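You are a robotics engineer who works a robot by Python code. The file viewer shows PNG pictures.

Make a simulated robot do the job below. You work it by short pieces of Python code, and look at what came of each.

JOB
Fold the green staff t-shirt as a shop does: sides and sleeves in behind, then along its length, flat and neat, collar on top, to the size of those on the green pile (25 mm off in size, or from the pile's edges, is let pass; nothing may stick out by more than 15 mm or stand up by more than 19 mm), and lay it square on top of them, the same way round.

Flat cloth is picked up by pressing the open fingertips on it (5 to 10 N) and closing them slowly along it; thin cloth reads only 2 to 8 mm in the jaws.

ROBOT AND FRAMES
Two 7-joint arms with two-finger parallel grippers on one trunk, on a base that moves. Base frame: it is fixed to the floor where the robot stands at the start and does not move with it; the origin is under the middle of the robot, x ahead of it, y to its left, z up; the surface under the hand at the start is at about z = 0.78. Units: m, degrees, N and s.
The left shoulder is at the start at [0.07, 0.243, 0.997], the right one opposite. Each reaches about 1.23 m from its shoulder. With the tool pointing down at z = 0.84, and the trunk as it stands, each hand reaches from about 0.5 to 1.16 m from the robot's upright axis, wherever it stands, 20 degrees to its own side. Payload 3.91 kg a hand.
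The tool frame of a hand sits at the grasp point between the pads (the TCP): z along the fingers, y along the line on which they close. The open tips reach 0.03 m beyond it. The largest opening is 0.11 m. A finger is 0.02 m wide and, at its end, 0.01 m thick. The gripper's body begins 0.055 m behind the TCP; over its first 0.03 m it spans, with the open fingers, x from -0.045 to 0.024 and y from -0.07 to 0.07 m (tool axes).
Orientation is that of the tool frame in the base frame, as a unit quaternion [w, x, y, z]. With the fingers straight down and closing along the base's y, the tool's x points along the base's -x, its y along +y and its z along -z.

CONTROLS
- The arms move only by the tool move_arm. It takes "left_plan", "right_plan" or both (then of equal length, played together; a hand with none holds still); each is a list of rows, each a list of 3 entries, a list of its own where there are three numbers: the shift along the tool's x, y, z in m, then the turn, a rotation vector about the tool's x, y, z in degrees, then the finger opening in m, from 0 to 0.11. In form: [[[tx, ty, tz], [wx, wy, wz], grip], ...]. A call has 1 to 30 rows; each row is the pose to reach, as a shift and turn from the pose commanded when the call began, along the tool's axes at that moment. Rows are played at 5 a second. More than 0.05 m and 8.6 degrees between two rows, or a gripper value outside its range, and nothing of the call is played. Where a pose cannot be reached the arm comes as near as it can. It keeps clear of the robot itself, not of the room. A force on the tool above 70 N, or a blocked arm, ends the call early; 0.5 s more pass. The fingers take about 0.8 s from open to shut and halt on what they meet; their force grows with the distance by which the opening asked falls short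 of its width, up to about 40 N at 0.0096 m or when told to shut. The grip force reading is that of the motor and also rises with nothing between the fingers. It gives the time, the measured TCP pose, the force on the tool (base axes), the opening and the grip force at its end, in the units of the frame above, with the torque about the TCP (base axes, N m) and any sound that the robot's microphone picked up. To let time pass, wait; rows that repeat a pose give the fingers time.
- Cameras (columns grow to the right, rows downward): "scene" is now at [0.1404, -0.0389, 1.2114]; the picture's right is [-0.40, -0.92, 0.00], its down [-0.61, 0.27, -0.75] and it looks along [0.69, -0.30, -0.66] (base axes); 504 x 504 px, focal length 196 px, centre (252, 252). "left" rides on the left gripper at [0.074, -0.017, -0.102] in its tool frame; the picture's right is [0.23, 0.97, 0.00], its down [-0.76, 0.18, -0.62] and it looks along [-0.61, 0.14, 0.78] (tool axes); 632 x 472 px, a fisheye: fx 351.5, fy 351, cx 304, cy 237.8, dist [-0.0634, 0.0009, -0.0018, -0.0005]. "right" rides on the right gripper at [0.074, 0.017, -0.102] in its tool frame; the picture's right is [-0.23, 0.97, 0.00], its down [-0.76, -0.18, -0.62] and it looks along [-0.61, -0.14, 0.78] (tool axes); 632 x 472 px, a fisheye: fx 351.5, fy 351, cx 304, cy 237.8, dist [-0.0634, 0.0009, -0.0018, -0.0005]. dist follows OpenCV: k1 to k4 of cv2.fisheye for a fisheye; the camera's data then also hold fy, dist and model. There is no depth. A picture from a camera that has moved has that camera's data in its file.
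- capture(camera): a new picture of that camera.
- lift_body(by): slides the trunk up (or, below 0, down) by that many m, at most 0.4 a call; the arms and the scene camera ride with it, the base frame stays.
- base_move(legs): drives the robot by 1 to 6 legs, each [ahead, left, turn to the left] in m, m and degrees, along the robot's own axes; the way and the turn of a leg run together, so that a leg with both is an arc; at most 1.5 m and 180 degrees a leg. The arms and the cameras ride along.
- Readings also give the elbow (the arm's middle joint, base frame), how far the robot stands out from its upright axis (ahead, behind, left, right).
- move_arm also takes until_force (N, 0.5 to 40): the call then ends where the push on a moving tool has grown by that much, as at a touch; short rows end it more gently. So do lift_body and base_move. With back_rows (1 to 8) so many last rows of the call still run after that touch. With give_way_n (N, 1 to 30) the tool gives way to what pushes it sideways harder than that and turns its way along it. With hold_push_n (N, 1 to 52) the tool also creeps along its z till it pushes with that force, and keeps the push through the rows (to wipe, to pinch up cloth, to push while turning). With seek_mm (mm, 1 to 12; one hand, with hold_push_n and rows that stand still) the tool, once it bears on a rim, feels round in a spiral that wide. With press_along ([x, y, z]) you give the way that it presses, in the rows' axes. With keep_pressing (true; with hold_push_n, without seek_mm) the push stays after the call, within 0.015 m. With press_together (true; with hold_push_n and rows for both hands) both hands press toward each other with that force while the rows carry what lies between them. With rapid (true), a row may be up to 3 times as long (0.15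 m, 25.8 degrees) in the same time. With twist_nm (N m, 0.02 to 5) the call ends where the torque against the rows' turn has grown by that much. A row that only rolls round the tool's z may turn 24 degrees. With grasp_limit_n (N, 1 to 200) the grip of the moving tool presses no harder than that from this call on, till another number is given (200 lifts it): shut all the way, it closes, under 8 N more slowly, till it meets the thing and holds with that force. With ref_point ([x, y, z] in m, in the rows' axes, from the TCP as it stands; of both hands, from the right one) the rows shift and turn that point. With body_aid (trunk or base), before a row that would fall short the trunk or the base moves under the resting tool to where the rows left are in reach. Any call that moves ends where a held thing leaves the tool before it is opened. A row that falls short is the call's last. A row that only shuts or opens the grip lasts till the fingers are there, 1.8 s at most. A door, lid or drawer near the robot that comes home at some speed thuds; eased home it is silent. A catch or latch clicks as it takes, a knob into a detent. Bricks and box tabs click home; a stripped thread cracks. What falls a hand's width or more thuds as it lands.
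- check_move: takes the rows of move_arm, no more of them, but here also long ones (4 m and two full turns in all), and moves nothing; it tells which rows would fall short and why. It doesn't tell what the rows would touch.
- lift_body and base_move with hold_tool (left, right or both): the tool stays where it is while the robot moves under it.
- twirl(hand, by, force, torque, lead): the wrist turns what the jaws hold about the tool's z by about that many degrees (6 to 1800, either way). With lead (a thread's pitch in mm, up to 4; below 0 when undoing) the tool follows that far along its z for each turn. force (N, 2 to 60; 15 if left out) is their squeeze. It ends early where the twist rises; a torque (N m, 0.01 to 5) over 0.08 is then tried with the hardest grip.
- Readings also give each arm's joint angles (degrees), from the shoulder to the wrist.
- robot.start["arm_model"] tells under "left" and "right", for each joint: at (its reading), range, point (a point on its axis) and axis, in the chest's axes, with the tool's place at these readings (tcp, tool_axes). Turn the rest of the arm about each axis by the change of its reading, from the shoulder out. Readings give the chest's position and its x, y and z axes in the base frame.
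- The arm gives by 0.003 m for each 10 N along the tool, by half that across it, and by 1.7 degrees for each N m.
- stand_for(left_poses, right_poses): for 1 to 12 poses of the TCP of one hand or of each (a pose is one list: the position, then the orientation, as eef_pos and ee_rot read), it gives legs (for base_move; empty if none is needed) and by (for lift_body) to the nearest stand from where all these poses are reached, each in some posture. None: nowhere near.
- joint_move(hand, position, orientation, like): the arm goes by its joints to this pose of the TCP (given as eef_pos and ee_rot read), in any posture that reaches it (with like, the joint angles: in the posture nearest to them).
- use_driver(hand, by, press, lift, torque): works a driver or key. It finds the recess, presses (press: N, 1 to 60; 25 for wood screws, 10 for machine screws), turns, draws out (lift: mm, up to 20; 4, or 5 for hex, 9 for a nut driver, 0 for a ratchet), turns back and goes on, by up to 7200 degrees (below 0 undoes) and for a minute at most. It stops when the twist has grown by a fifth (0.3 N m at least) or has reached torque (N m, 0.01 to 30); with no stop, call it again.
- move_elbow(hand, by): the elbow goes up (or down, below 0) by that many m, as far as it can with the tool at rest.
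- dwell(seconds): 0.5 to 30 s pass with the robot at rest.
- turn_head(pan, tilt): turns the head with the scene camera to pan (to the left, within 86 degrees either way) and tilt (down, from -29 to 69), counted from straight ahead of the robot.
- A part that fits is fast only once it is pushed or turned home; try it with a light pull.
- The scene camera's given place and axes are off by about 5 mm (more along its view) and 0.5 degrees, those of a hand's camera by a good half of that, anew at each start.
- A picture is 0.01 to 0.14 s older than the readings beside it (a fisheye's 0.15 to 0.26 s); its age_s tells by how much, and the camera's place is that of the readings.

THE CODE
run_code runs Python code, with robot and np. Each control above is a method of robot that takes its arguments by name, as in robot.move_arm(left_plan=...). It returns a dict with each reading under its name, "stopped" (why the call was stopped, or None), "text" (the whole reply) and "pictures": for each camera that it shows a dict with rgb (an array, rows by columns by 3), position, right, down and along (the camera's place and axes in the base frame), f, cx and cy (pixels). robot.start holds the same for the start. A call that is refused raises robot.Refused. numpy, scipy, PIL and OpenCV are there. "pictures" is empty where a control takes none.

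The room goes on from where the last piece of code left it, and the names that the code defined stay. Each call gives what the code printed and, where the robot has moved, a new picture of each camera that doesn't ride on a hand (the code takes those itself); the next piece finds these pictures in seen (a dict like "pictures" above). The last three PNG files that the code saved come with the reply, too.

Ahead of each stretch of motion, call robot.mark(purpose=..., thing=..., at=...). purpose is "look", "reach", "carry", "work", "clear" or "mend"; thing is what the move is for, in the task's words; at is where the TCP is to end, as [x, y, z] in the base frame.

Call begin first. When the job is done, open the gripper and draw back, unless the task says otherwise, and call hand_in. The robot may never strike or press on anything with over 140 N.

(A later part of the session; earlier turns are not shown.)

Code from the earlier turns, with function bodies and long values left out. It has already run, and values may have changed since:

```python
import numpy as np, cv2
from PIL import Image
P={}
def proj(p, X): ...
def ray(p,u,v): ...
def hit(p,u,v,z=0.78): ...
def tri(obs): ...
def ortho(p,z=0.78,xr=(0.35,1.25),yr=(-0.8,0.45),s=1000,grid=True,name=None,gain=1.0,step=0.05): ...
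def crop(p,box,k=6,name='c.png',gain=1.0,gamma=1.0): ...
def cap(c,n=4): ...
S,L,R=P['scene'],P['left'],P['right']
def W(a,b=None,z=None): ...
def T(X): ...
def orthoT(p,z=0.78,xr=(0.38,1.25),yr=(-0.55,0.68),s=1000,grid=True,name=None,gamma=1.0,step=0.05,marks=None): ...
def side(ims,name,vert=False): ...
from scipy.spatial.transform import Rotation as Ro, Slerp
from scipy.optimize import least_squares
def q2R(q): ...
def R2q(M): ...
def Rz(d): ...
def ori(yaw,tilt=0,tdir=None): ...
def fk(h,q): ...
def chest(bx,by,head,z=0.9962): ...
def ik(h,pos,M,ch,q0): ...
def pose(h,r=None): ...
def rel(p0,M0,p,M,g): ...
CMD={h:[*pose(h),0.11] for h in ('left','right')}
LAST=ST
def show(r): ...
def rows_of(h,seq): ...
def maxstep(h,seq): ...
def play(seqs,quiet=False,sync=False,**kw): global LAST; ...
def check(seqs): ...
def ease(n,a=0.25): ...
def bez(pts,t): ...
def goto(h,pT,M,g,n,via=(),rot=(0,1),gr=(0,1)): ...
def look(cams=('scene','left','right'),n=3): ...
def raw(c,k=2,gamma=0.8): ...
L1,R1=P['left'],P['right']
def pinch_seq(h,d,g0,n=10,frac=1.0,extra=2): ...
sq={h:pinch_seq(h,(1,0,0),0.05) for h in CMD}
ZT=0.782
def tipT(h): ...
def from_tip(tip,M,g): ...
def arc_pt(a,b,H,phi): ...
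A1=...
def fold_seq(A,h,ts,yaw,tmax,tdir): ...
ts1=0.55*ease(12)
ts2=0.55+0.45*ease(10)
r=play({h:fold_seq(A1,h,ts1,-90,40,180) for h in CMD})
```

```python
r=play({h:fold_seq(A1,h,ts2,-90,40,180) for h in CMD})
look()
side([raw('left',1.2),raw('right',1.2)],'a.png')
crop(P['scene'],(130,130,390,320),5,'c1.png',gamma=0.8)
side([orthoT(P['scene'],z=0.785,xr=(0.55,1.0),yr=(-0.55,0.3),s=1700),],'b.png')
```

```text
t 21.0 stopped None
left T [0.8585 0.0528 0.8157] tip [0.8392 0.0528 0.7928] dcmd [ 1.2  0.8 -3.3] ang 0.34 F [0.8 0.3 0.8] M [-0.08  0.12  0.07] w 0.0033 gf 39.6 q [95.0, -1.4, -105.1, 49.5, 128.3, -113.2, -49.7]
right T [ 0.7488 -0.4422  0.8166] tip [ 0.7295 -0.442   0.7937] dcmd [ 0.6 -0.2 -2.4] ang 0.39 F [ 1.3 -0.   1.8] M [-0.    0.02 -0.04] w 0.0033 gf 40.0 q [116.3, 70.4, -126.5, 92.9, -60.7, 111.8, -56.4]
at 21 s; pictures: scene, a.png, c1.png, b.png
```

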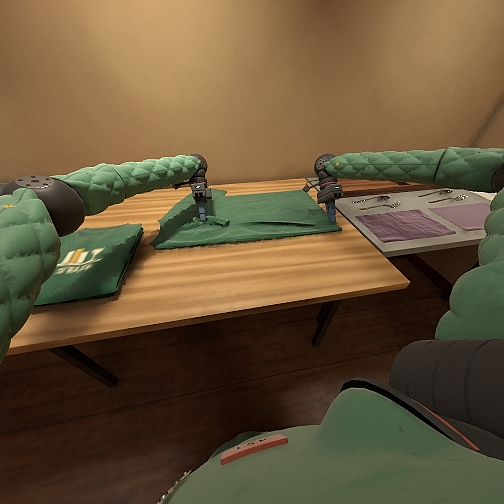

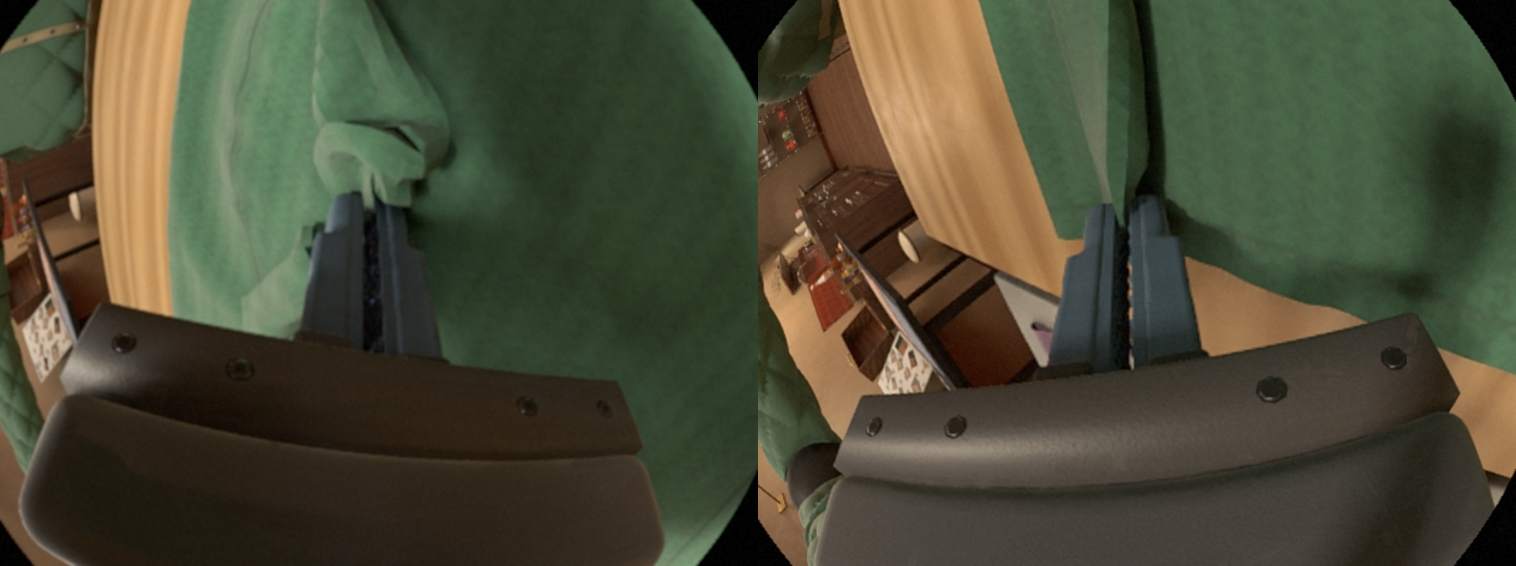

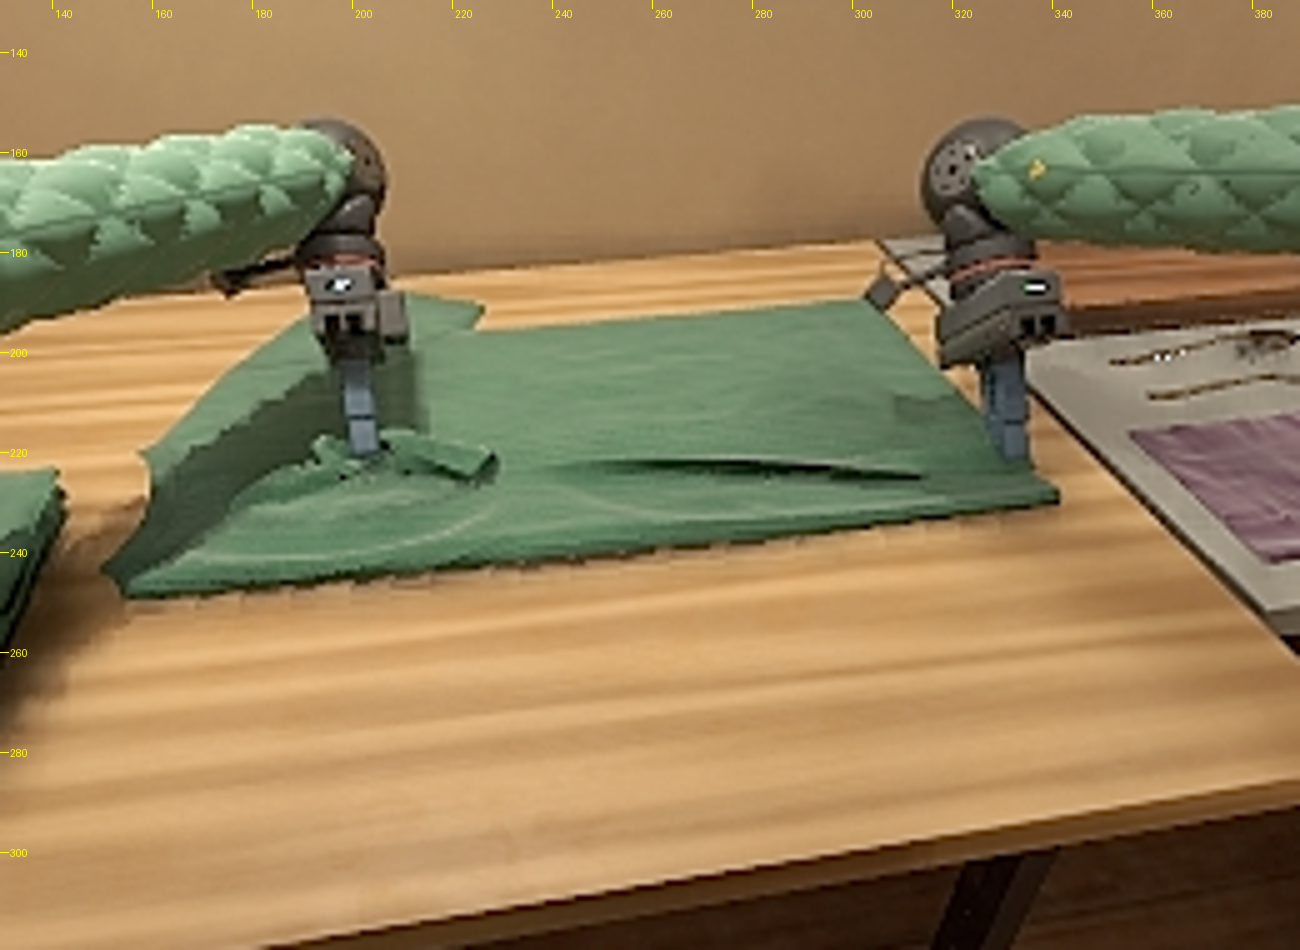

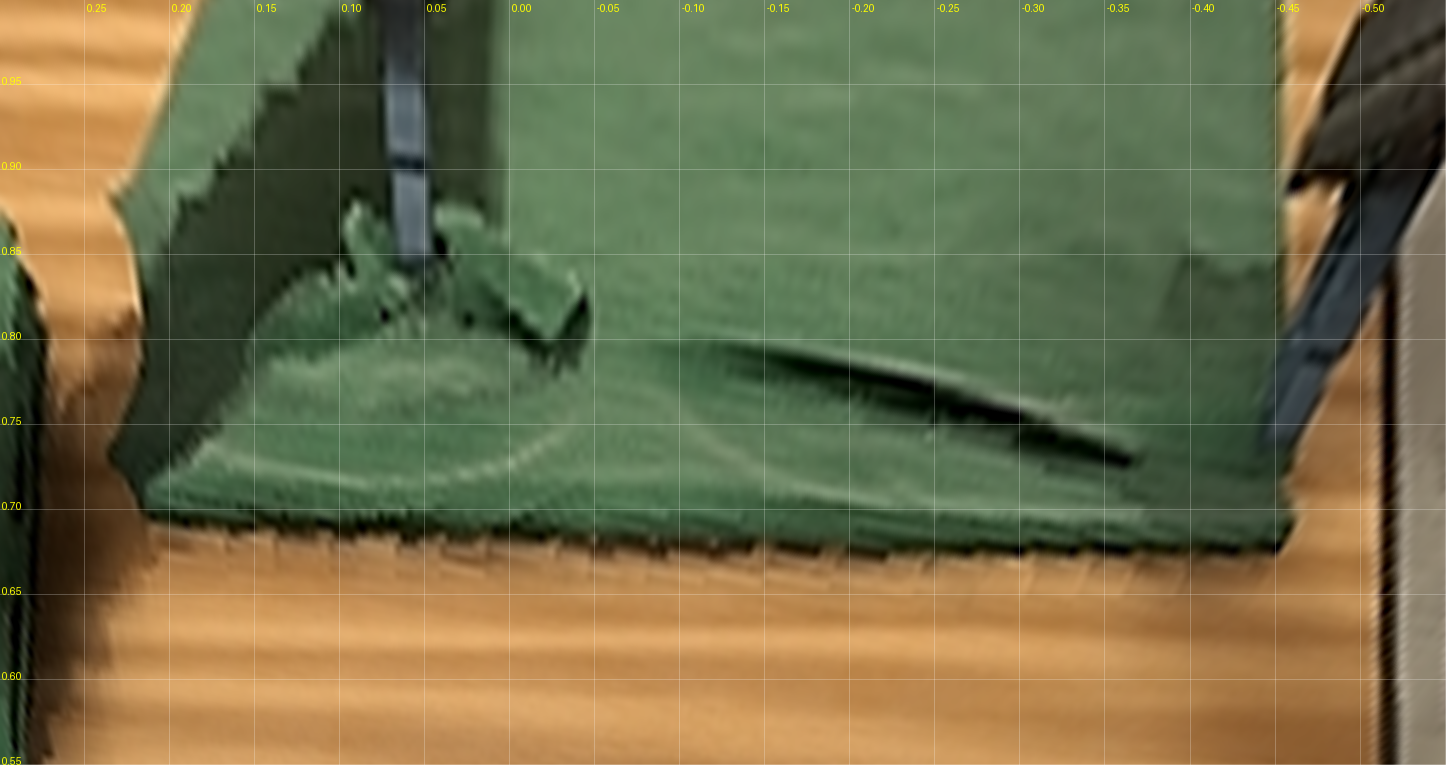

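```python
ZC=0.783
corr=[((197,308.5),hit(L1,221.5,77.5,ZC)),((244.5,276),hit(L1,308,273,ZC)),((358,250),hit(R1,251.5,171,ZC)),((304,189),hit(R,275.5,267.5,ZC)),
((160.7,267.5),hit(L1,534,8,ZC)),((149.3,242.6),hit(L,344.5,85.5,ZC)),((156.8,219.8),hit(L,284.5,189,ZC)),((224,195.5),hit(L,76.5,211.5,ZC))]
for uv,X in corr: print(uv,T(X).round(4),(T(hit(S,*uv,ZC))-T(X)).round(4))
def adj(p,x):
    if x is None: return p
    Rc=np.stack([p['right'],p['down'],p['along']],1); q=dict(p)
    R2=Rc@Ro.from_rotvec(np.radians(x[:3])).as_matrix()
    q['right'],q['down'],q['along']=R2[:,0],R2[:,1],R2[:,2]; q['position']=np.array(p['position'])+Rc@(np.array(x[3:6])/1000); return q
def f(x):
    q=adj(S,x); e=[]
    for uv,X in corr:
        u,v=proj(q,X); e+=[(u-uv[0])/0.7,(v-uv[1])/0.7]
    return np.r_[e,x[:3]/0.5,x[3:]/np.array([5,5,8])]
s=least_squares(f,np.zeros(6)); XS=s.x; print(XS.round(2),s.fun.round(1))
for uv,X in corr: print((T(hit(adj(S,XS),*uv,ZC))-T(X)).round(4))
def SC(): return adj(P['scene'],XS)
side([orthoT(SC(),z=0.786,xr=(0.6,1.0),yr=(-0.55,0.3),s=1700),orthoT(adj(S,XS),z=ZC,xr=(0.4,1.25),yr=(-0.55,0.65),s=1000)],'b.png',vert=True)
side([orthoT(P['left'],z=0.788,xr=(0.6,0.95),yr=(-0.08,0.27),s=2000),orthoT(P['right'],z=0.788,xr=(0.6,0.95),yr=(-0.6,-0.25),s=2000)],'a.png')
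```

```text
(197, 308.5) [0.4427 0.077  0.783 ] [-0.0032 -0.0024  0.    ]
(244.5, 276) [ 0.5261 -0.0593  0.783 ] [-0.0034  0.0005  0.    ]
(358, 250) [ 0.57   -0.4568  0.783 ] [-0.0061  0.0078  0.    ]
(304, 189) [ 1.0696 -0.4577  0.783 ] [-0.0164 -0.0007  0.    ]
(160.7, 267.5) [0.6141 0.1881 0.783 ] [-0.0094 -0.0039  0.    ]
(149.3, 242.6) [0.7505 0.2451 0.783 ] [-0.0123 -0.0038  0.    ]
(156.8, 219.8) [0.9022 0.2418 0.783 ] [-0.0143 -0.002   0.    ]
(224, 195.5) [ 1.0698 -0.0468  0.783 ] [-0.0133  0.0011  0.    ]
[ 0.16 -0.05  0.1   0.18 -2.79 -3.8 ] [-0.6  0.6  0.3  0.7  0.9 -0.4 -2.2 -0.  -0.2 -0.7  0.3 -0.6  1.  -0.3
  0.2  0.3  0.3 -0.1  0.2  0.  -0.6 -0.5]
[ 0.001  -0.0009  0.    ]
[0.0019 0.0002 0.    ]
[-0.0008  0.0027  0.    ]
[-0.0019 -0.0077  0.    ]
[-0.0023 -0.0007  0.    ]
[-0.0026  0.0004  0.    ]
[-0.0014  0.0024 -0.    ]
[0.0026 0.0006 0.    ]
at 21 s; pictures: b.png, a.png
```

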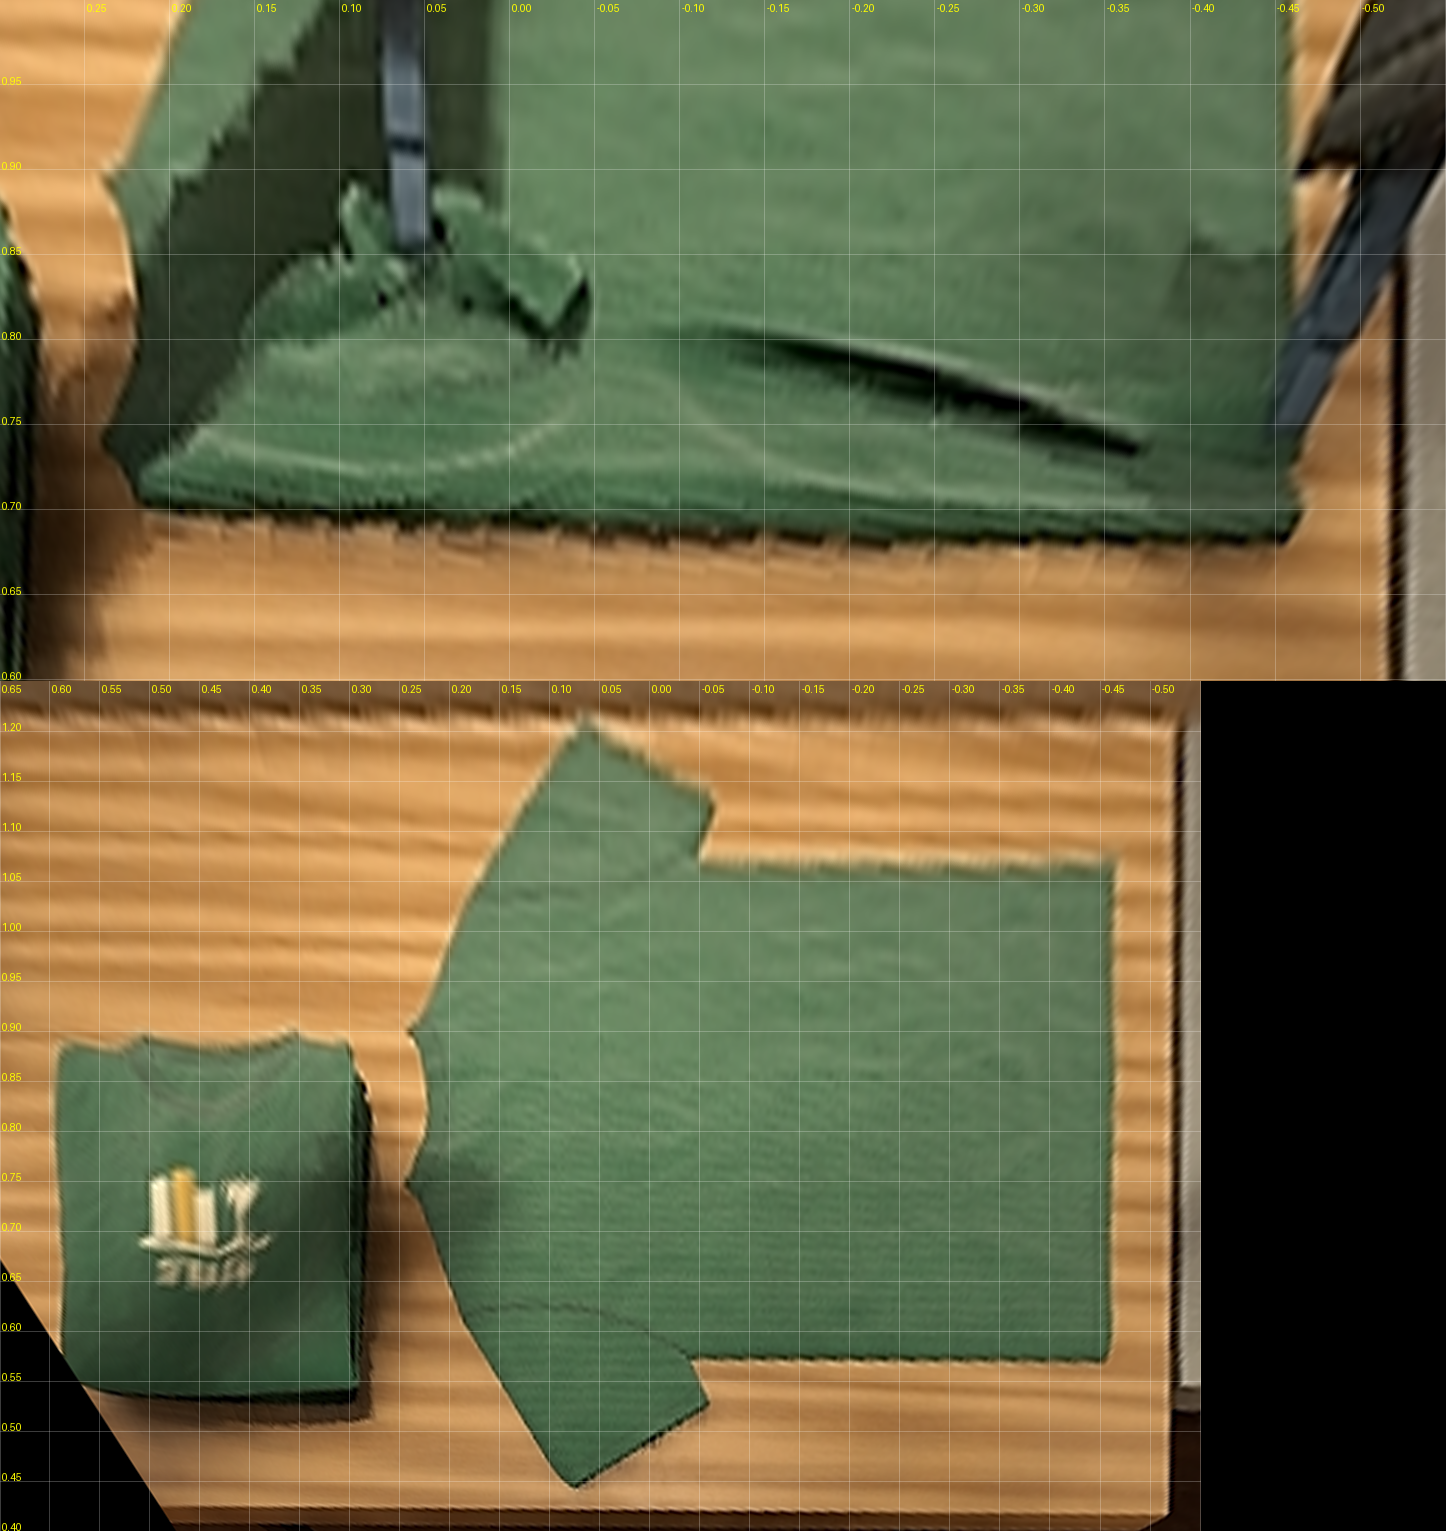

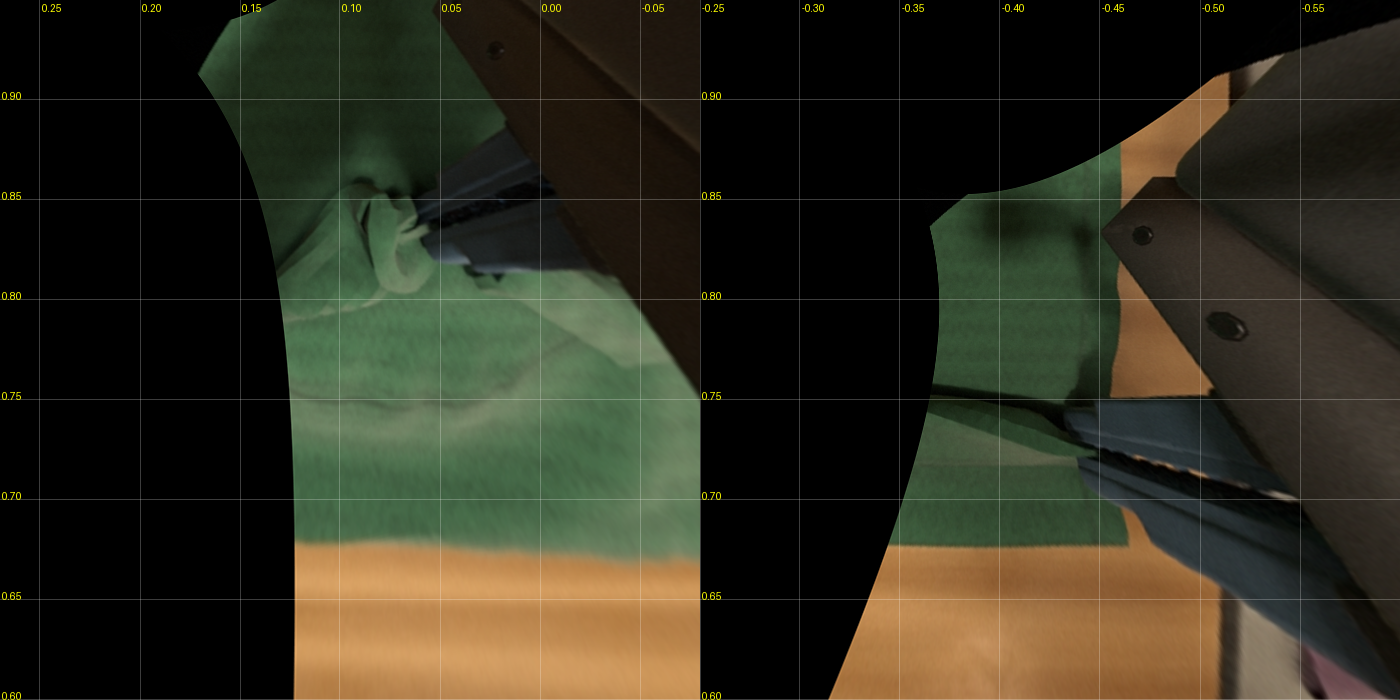

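```python
def open_seq(h,tip0,low_dir,yaw,t0,t1,tdir,g1,n,shift=(0,0,0)):
    # keeps the tip of the finger on the side low_dir (table vector) in place while opening and changing the lean
    out=[]
    for t in ease(n):
        M=ori(yaw,t0+(t1-t0)*t,tdir); g=0.004+(g1-0.004)*t
        y=T(M[:,1]); y=y*np.sign(y@np.array(low_dir,float))
        out.append(from_tip(tip0+np.array(shift)*t-y*(g-0.004)/2,M,g))
    return out
robot.mark(purpose='clear',thing='green staff t-shirt: let go of near side',at=W(0.89,0.052,0.88).tolist())
sq={h:open_seq(h,tipT(h),(1,0,0),-90,40,22,180,0.05,6,shift=(0.008,0,0.001)) for h in CMD}
check(sq)
r=play(sq)
look()
side([raw('left',1.2),raw('right',1.2)],'a.png')
crop(P['scene'],(130,160,370,270),6,'c1.png',gamma=0.8)
```

```text
left max step [0.005 3.6  ] 6
right max step [0.005 3.6  ] 6
every row is in reach
t 23.1 stopped None
left T [0.8371 0.0521 0.8295] tip [0.8259 0.0521 0.8017] dcmd [ 1.2  0.1 -3.9] ang 0.17 F [ 0.6  0.4 -0.4] M [-0.06  0.1   0.03] w 0.0503 gf 0.1 q [100.3, 6.0, -105.1, 67.8, 120.5, -95.9, -43.7]
right T [ 0.7273 -0.4417  0.8303] tip [ 0.716  -0.4418  0.8025] dcmd [ 0.4  0.3 -3.1] ang 0.25 F [0.1 0.3 0.1] M [-0.04  0.    0.  ] w 0.05 gf 0.1 q [120.6, 78.3, -123.0, 103.7, -72.2, 103.3, -52.8]
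at 23 s; pictures: scene, a.png, c1.png
```

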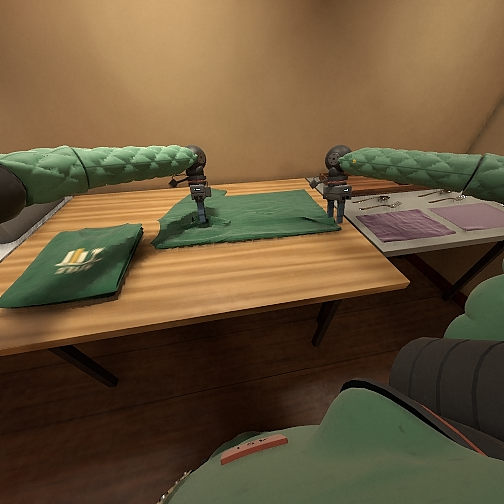

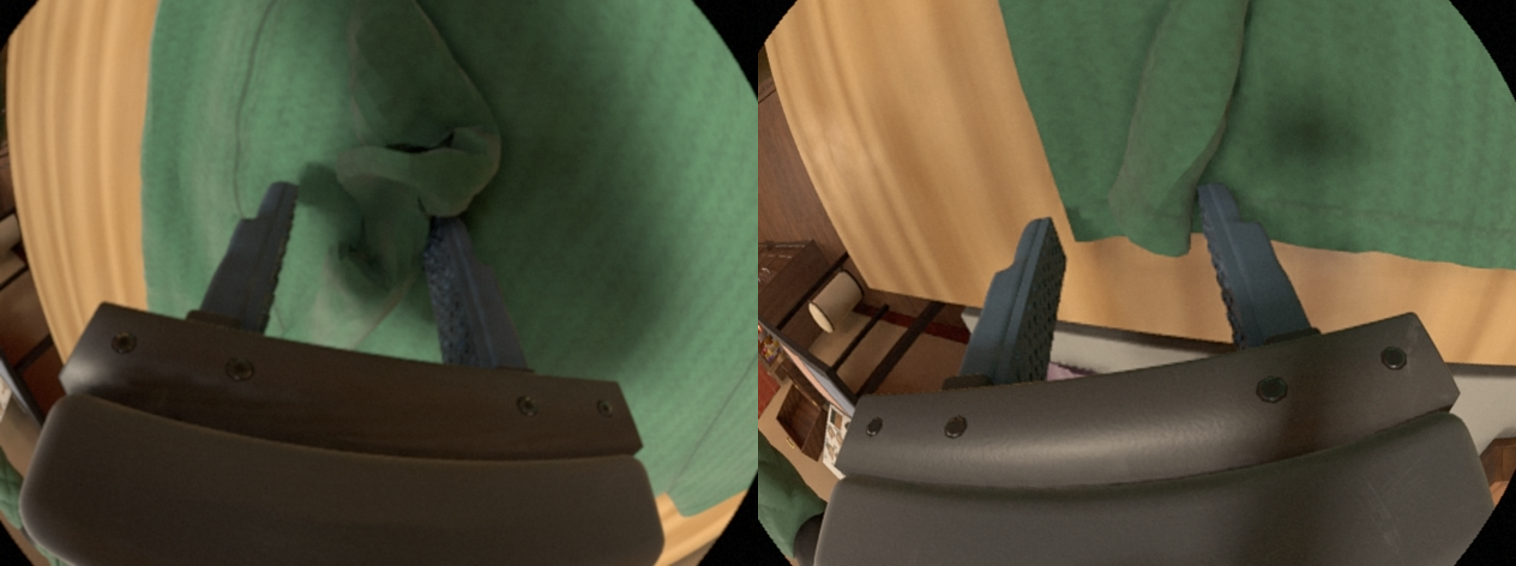

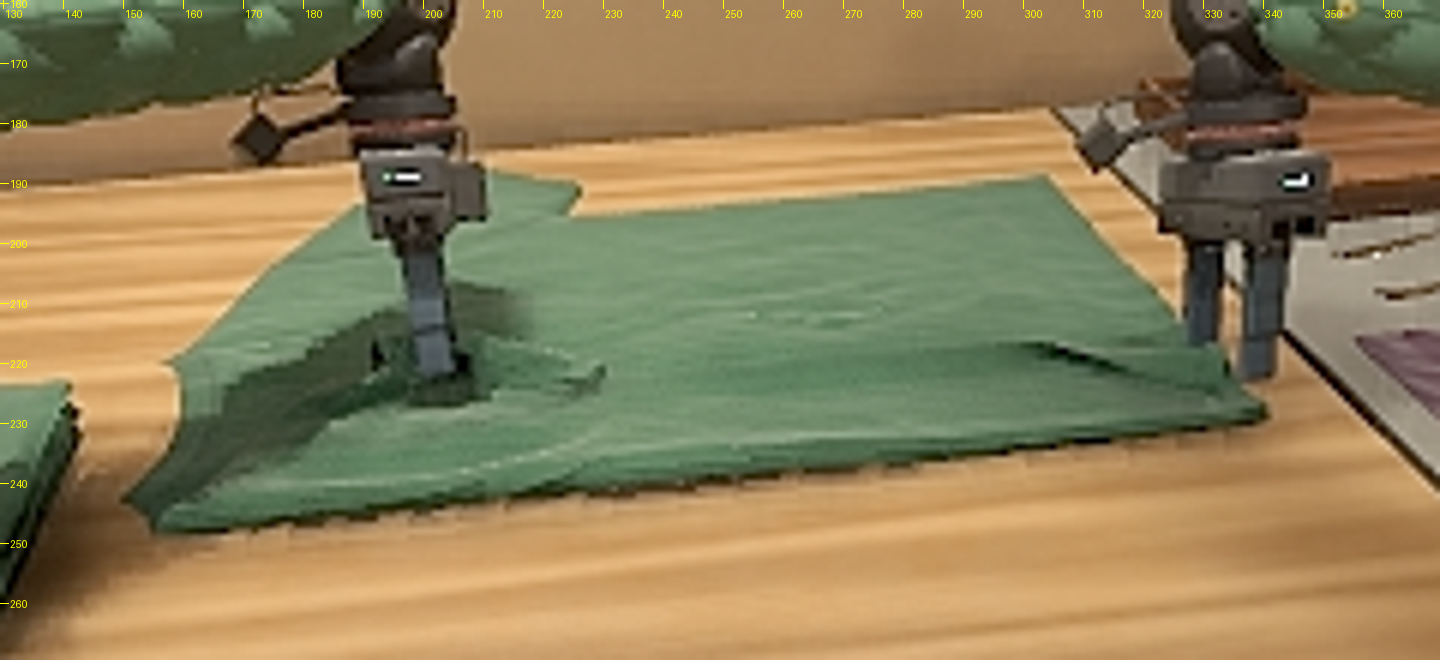

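```python
side([orthoT(P['left'],z=0.792,xr=(0.72,0.92),yr=(-0.06,0.16),s=3400,gamma=0.7,step=0.02),orthoT(P['right'],z=0.792,xr=(0.65,0.85),yr=(-0.54,-0.32),s=3400,gamma=0.7,step=0.02)],'a.png')
orthoT(SC(),z=0.79,xr=(0.6,1.0),yr=(-0.55,0.3),s=1700,name='b.png')
```

```text
at 23 s; pictures: a.png, b.png
```

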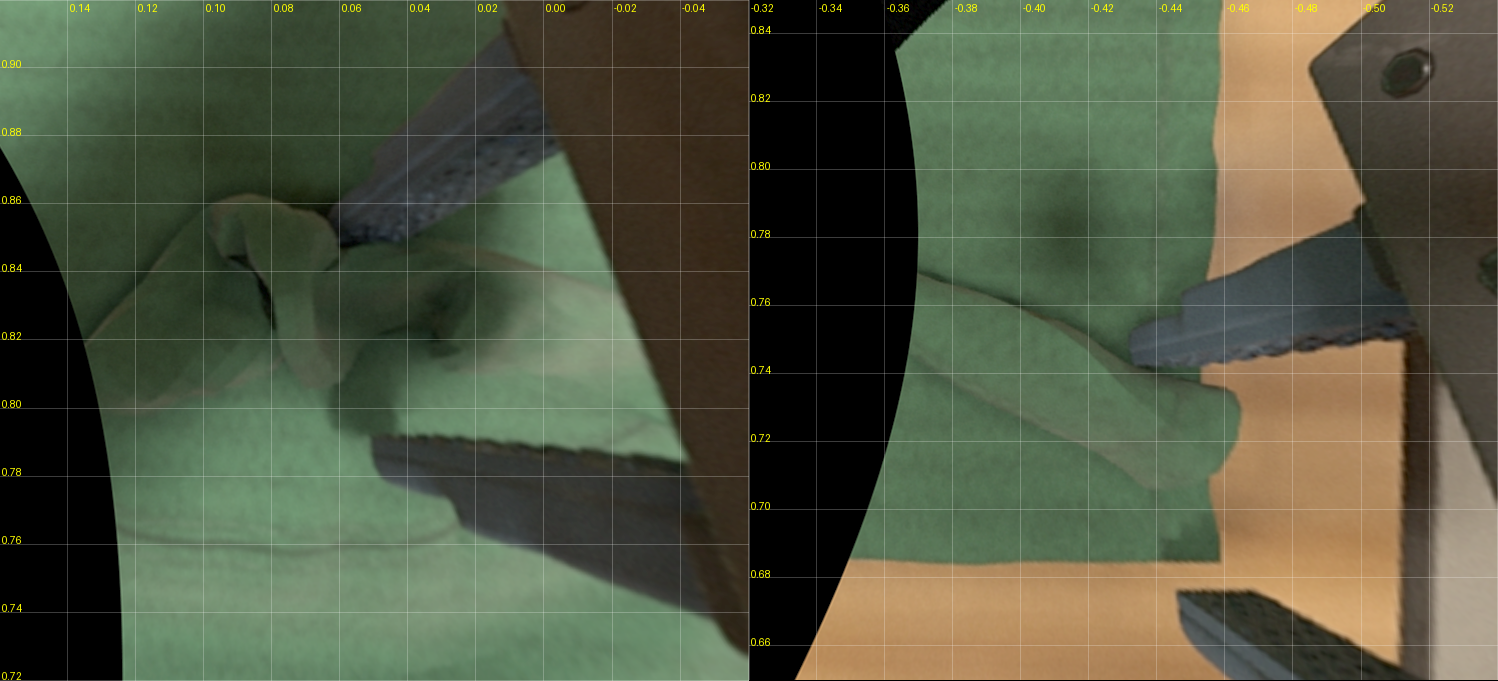

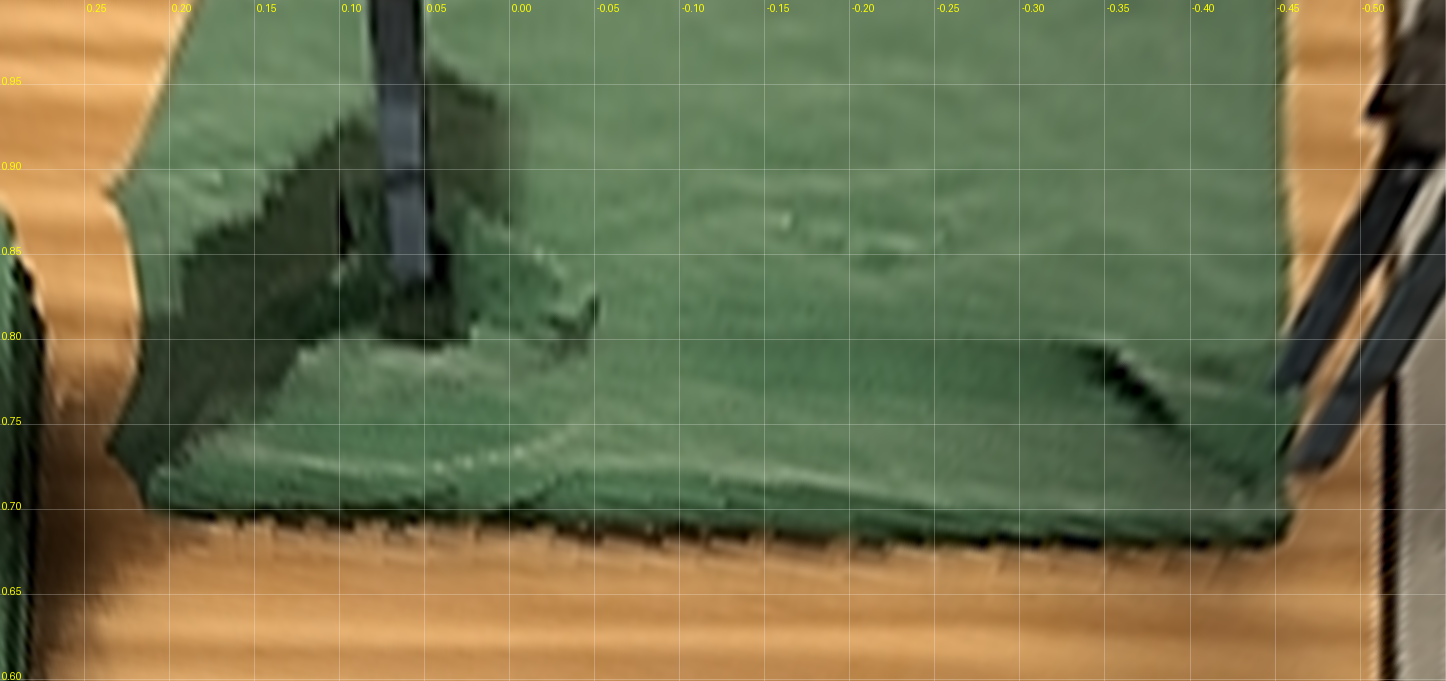

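```python
def resync():
    for h in CMD: CMD[h]=[*pose(h,LAST),CMD[h][2]]
resync()
from scipy.interpolate import PchipInterpolator
def finger_tip(h,d):
    p,M,g=CMD[h]; y=T(M[:,1]); y=y*np.sign(y@np.array(d,float)); return T(p+0.03*M[:,2])+y*g/2
def finger_path(keys,d,yaw,tdir,n,a=0.15):
    # keys: rows (time, x, y, z, lean, opening) for the tip of the finger on side d
    k=np.array(keys,float); f=PchipInterpolator(k[:,0],k[:,1:]); out=[]
    for t in ease(n,a):
        x,y_,z,tl,g=f(k[0,0]+t*(k[-1,0]-k[0,0])); M=ori(yaw,tl,tdir); y=T(M[:,1]); y=y*np.sign(y@np.array(d,float))
        out.append(from_tip(np.array([x,y_,z])-y*g/2,M,g))
    return out
fl,fr=finger_tip('left',(-1,0,0)),finger_tip('right',(-1,0,0)); print(fl,fr)
sq={'left':finger_path([(0,*fl,22,.05),(0.3,0.802,0.058,0.793,0,.05),(0.5,0.85,0.062,0.7905,-6,.05),(0.85,0.925,0.068,0.7905,-6,.05),(1,0.94,0.068,0.815,-6,.05)],(-1,0,0),-90,180,18),
    'right':finger_path([(0,*fr,22,.05),(0.3,0.700,-0.442,0.796,0,.05),(0.5,0.74,-0.442,0.791,-6,.05),(0.85,0.80,-0.442,0.790,-6,.05),(1,0.815,-0.442,0.815,-6,.05)],(-1,0,0),-90,180,18)}
check(sq)
robot.mark(purpose='work',thing='green staff t-shirt: brush the folded edge flat',at=sq['left'][-1][0].tolist())
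r=play(sq)
look()
side([raw('left',1.2),raw('right',1.2)],'a.png')
crop(P['scene'],(130,160,370,270),6,'c1.png',gamma=0.8)
orthoT(SC(),z=0.786,xr=(0.6,1.0),yr=(-0.55,0.3),s=1700,name='b.png')
```

```text
[0.80268259 0.05208342 0.81109317] [ 0.692812   -0.44177173  0.81198601]
left max step [0.018 5.218] 18
right max step [0.014 5.218] 18
every row is in reach
t 27.4 stopped None
left T [0.9614 0.0685 0.8472] tip [0.9644 0.0686 0.8174] dcmd [-0.4  0.5 -0.2] ang 0.22 F [-0.3 -0.1  0.1] M [ 0.01 -0.03  0.01] w 0.0503 gf 0.1 q [102.3, 3.9, -107.0, 60.8, 104.4, -77.5, -48.1]
right T [ 0.8366 -0.4427  0.8481] tip [ 0.8397 -0.4426  0.8183] dcmd [-0.1 -0.7  0.7] ang 0.22 F [-0.4  0.2  0. ] M [-0.03 -0.04 -0.01] w 0.05 gf 0.1 q [122.3, 76.5, -122.6, 100.9, -86.9, 82.3, -54.8]
at 27 s; pictures: scene, a.png, c1.png, b.png
```

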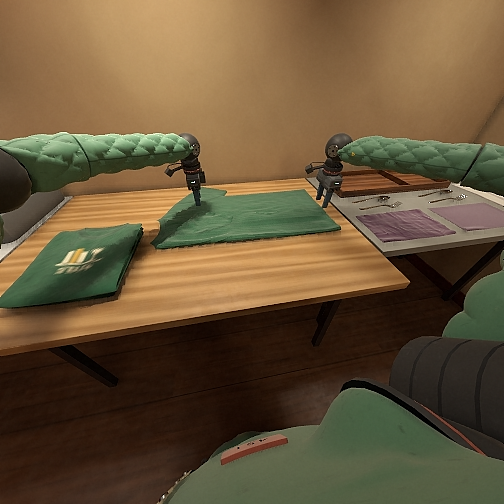

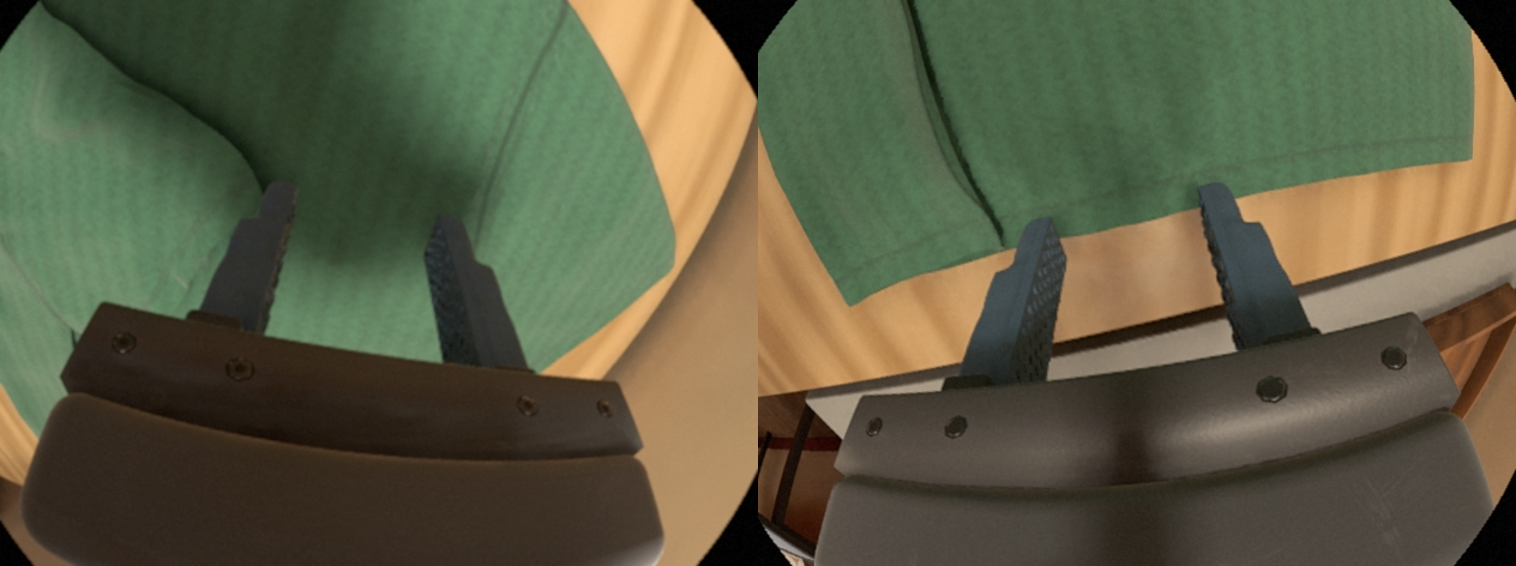

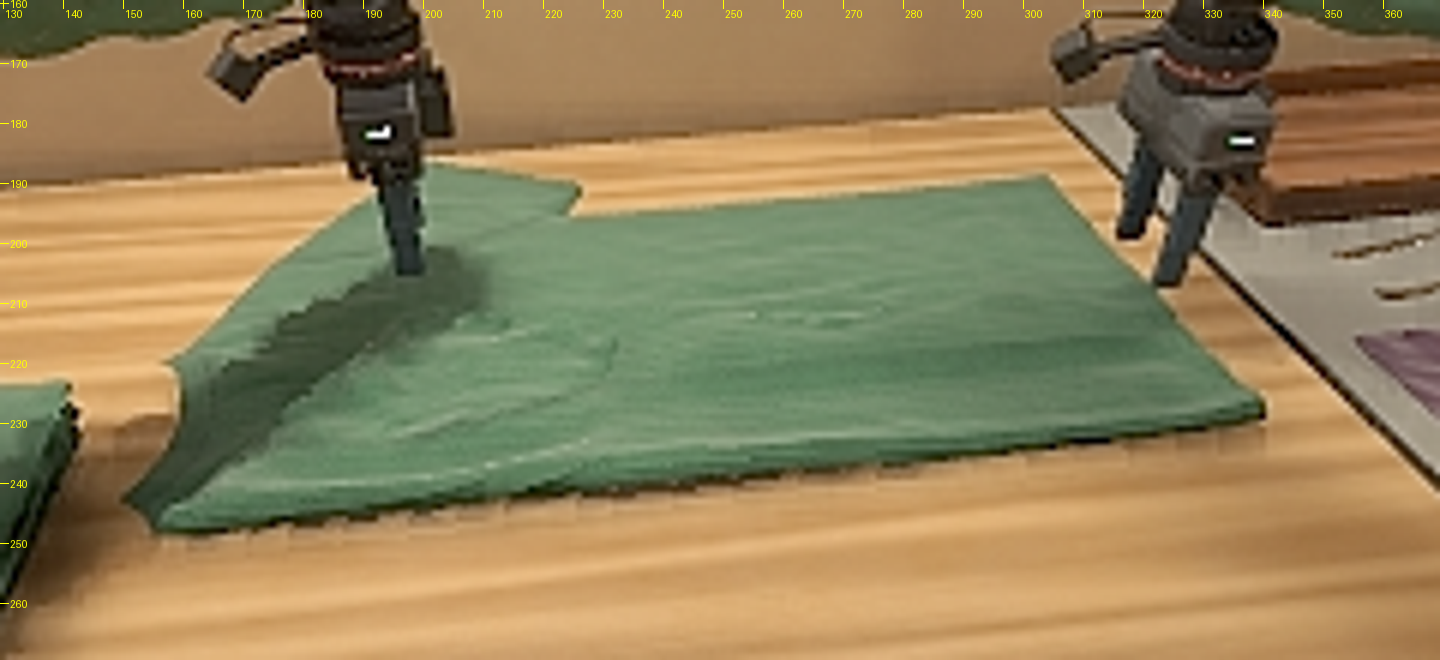

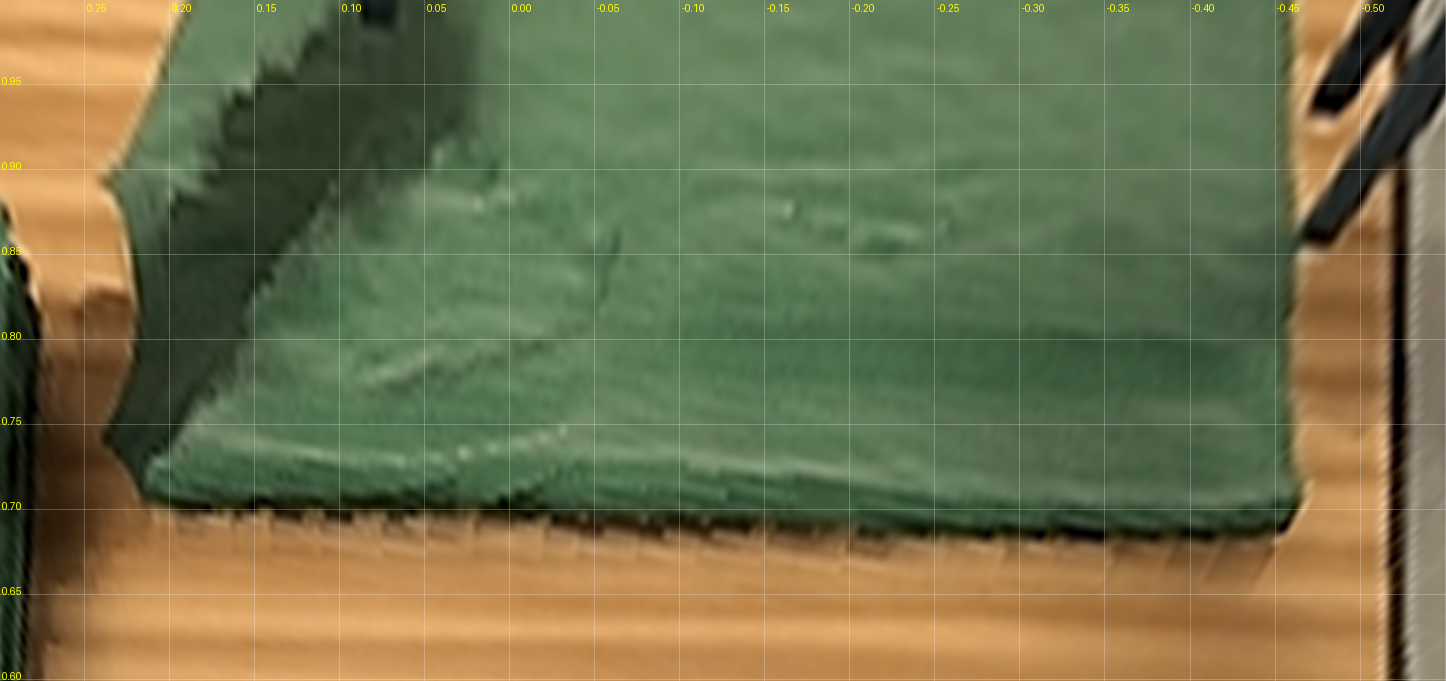

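```python
side([orthoT(P['left'],z=0.784,xr=(0.66,1.26),yr=(-0.1,0.28),s=1600,gamma=0.8),orthoT(P['right'],z=0.784,xr=(0.6,1.2),yr=(-0.6,-0.22),s=1600,gamma=0.8)],'a.png')
for b in [(0.06,-0.17,-10),(0.08,-0.17,-5),(0.09,-0.15,0),(0.07,-0.1,-5),(0.09,-0.08,0)]:
    print(b)
    for h,t,M in [('left',(1.152,0.043,0.81),ori(-90)),('right',(1.04,-0.443,0.81),ori(-90))]:
        q,e=ik(h,W(t),M,chest(*b),LAST[h+'_joint angles']); print('  ',h,q.round(0),round(e,1))
def P7(t,M): return list(W(t))+R2q(M)
print(robot.stand_for(left_poses=[P7((1.152,0.043,0.81),ori(-90))],right_poses=[P7((1.04,-0.443,0.81),ori(-90))])['text'])
```

```text
(0.06, -0.17, -10)
   left [  98.   30. -111.   47.  106.  -83.  -66.] 0.0
   right [  98.   16. -110.   55.  -73.   81.  -64.] 0.0
(0.08, -0.17, -5)
   left [  97.   25. -110.   47.  106.  -83.  -65.] 0.0
   right [ 101.   26. -112.   66.  -74.   79.  -59.] 0.0
(0.09, -0.15, 0)
   left [  96.   16. -109.   42.  107.  -84.  -66.] 0.0
   right [ 103.   36. -114.   72.  -74.   78.  -57.] 0.0
(0.07, -0.1, -5)
   left [  96.   19. -109.   42.  107.  -84.  -64.] 0.0
   right [ 100.   29. -112.   62.  -73.   80.  -65.] 0.0
(0.09, -0.08, 0)
   left [  96.   11. -108.   40.  107.  -84.  -63.] 0.0
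   right [ 103.   39. -115.   71.  -74.   79.  -63.] 0.0
legs: [[0.3, -0.15, 0.0]]
by: 0.1
at 27 s; pictures: scene, a.png
```

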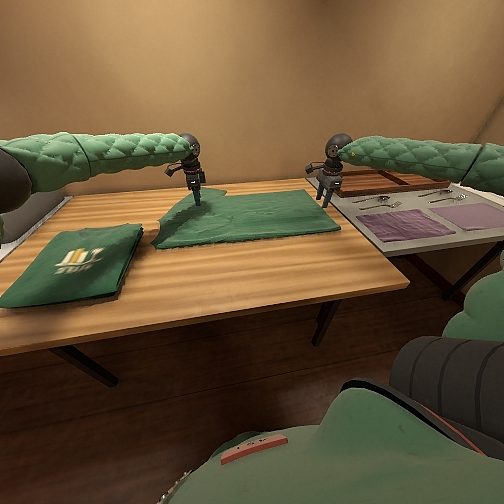

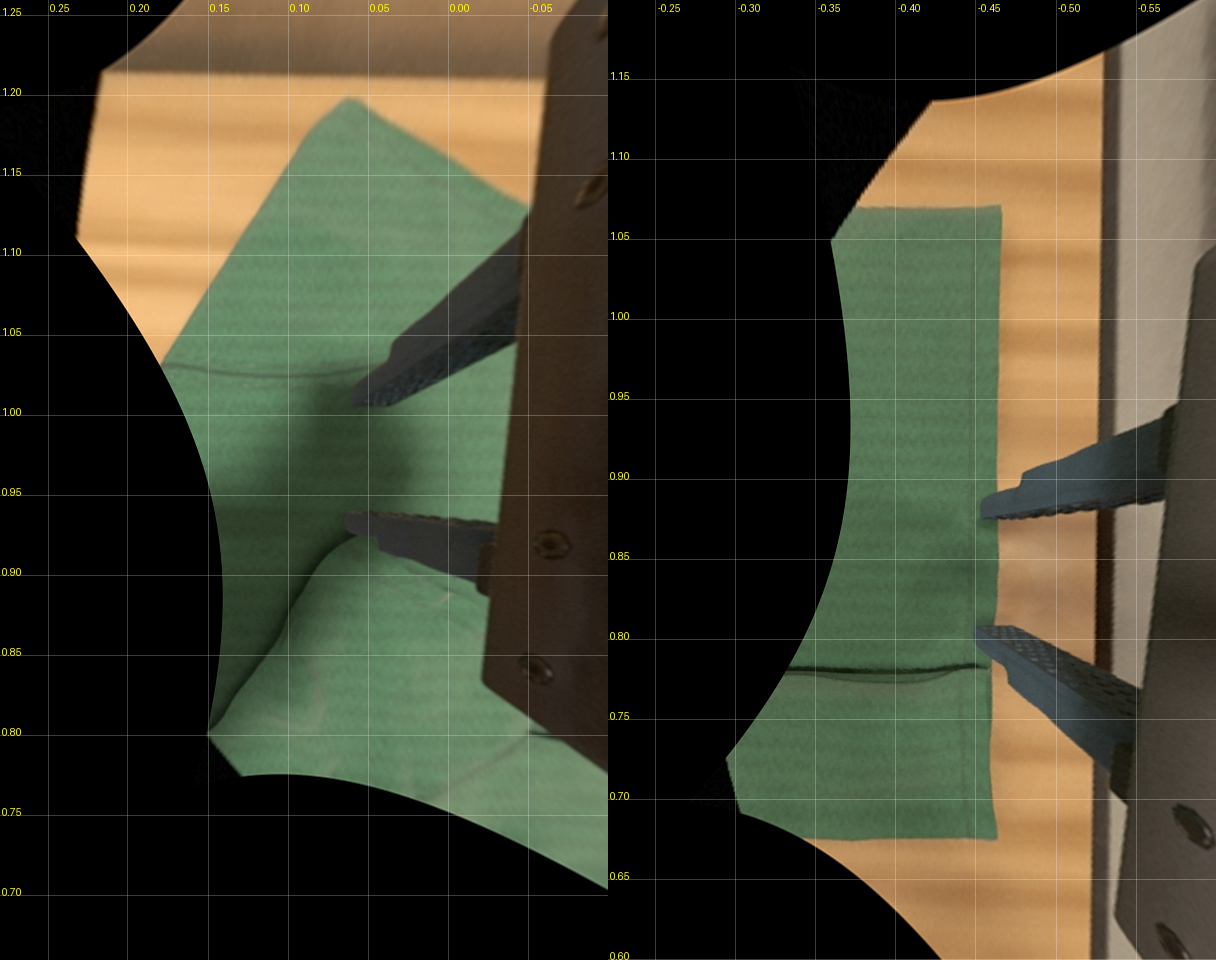

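```python
def hitplane(p,u,v,n,d):
    D=ray(p,u,v); o=np.array(p['position']); return o+D*(d-o@n)/(D@n)
S0=adj(S,XS)
crop(S,(80,60,180,180),8,'c1.png',gamma=0.7)
for uv in [(88,114),(145,111),(92,137),(150,133),(111,173),(161,167)]:
    print(uv,(hitplane(S0,*uv,np.array([1,0,0.]),0.7813-0.02)-np.array([0.7813,0.0262,1.0596])).round(3))
def wallview(p,xw,yr=(-0.6,0.3),zr=(0.76,1.2),s=700):
    zs=np.arange(zr[1],zr[0],-1/s); ys=np.arange(yr[1],yr[0],-1/s); Y,Z=np.meshgrid(ys,zs)
    u,v=proj(p,W(np.stack([np.full_like(Y,xw),Y,Z],-1)))
    im=cv2.remap(p['rgb'].astype(np.float32),u.astype(np.float32),v.astype(np.float32),cv2.INTER_LINEAR).mean(2)
    hp=cv2.GaussianBlur(im,(0,0),2)/(cv2.GaussianBlur(im,(0,0),20)+1)
    return Image.fromarray(np.clip(128+(hp-1)*2500,0,255).astype(np.uint8)).convert('RGB')
side([wallview(p,1.23) for p in (S0,L,P['left'])],'a.png',vert=True)
```

```text
(88, 114) [-0.02   0.053  0.1  ]
(145, 111) [-0.02  -0.063  0.101]
(92, 137) [-0.02   0.066  0.057]
(150, 133) [-0.02  -0.059  0.056]
(111, 173) [-0.02   0.061 -0.026]
(161, 167) [-0.02  -0.061 -0.027]
at 27 s; pictures: c1.png, a.png
```

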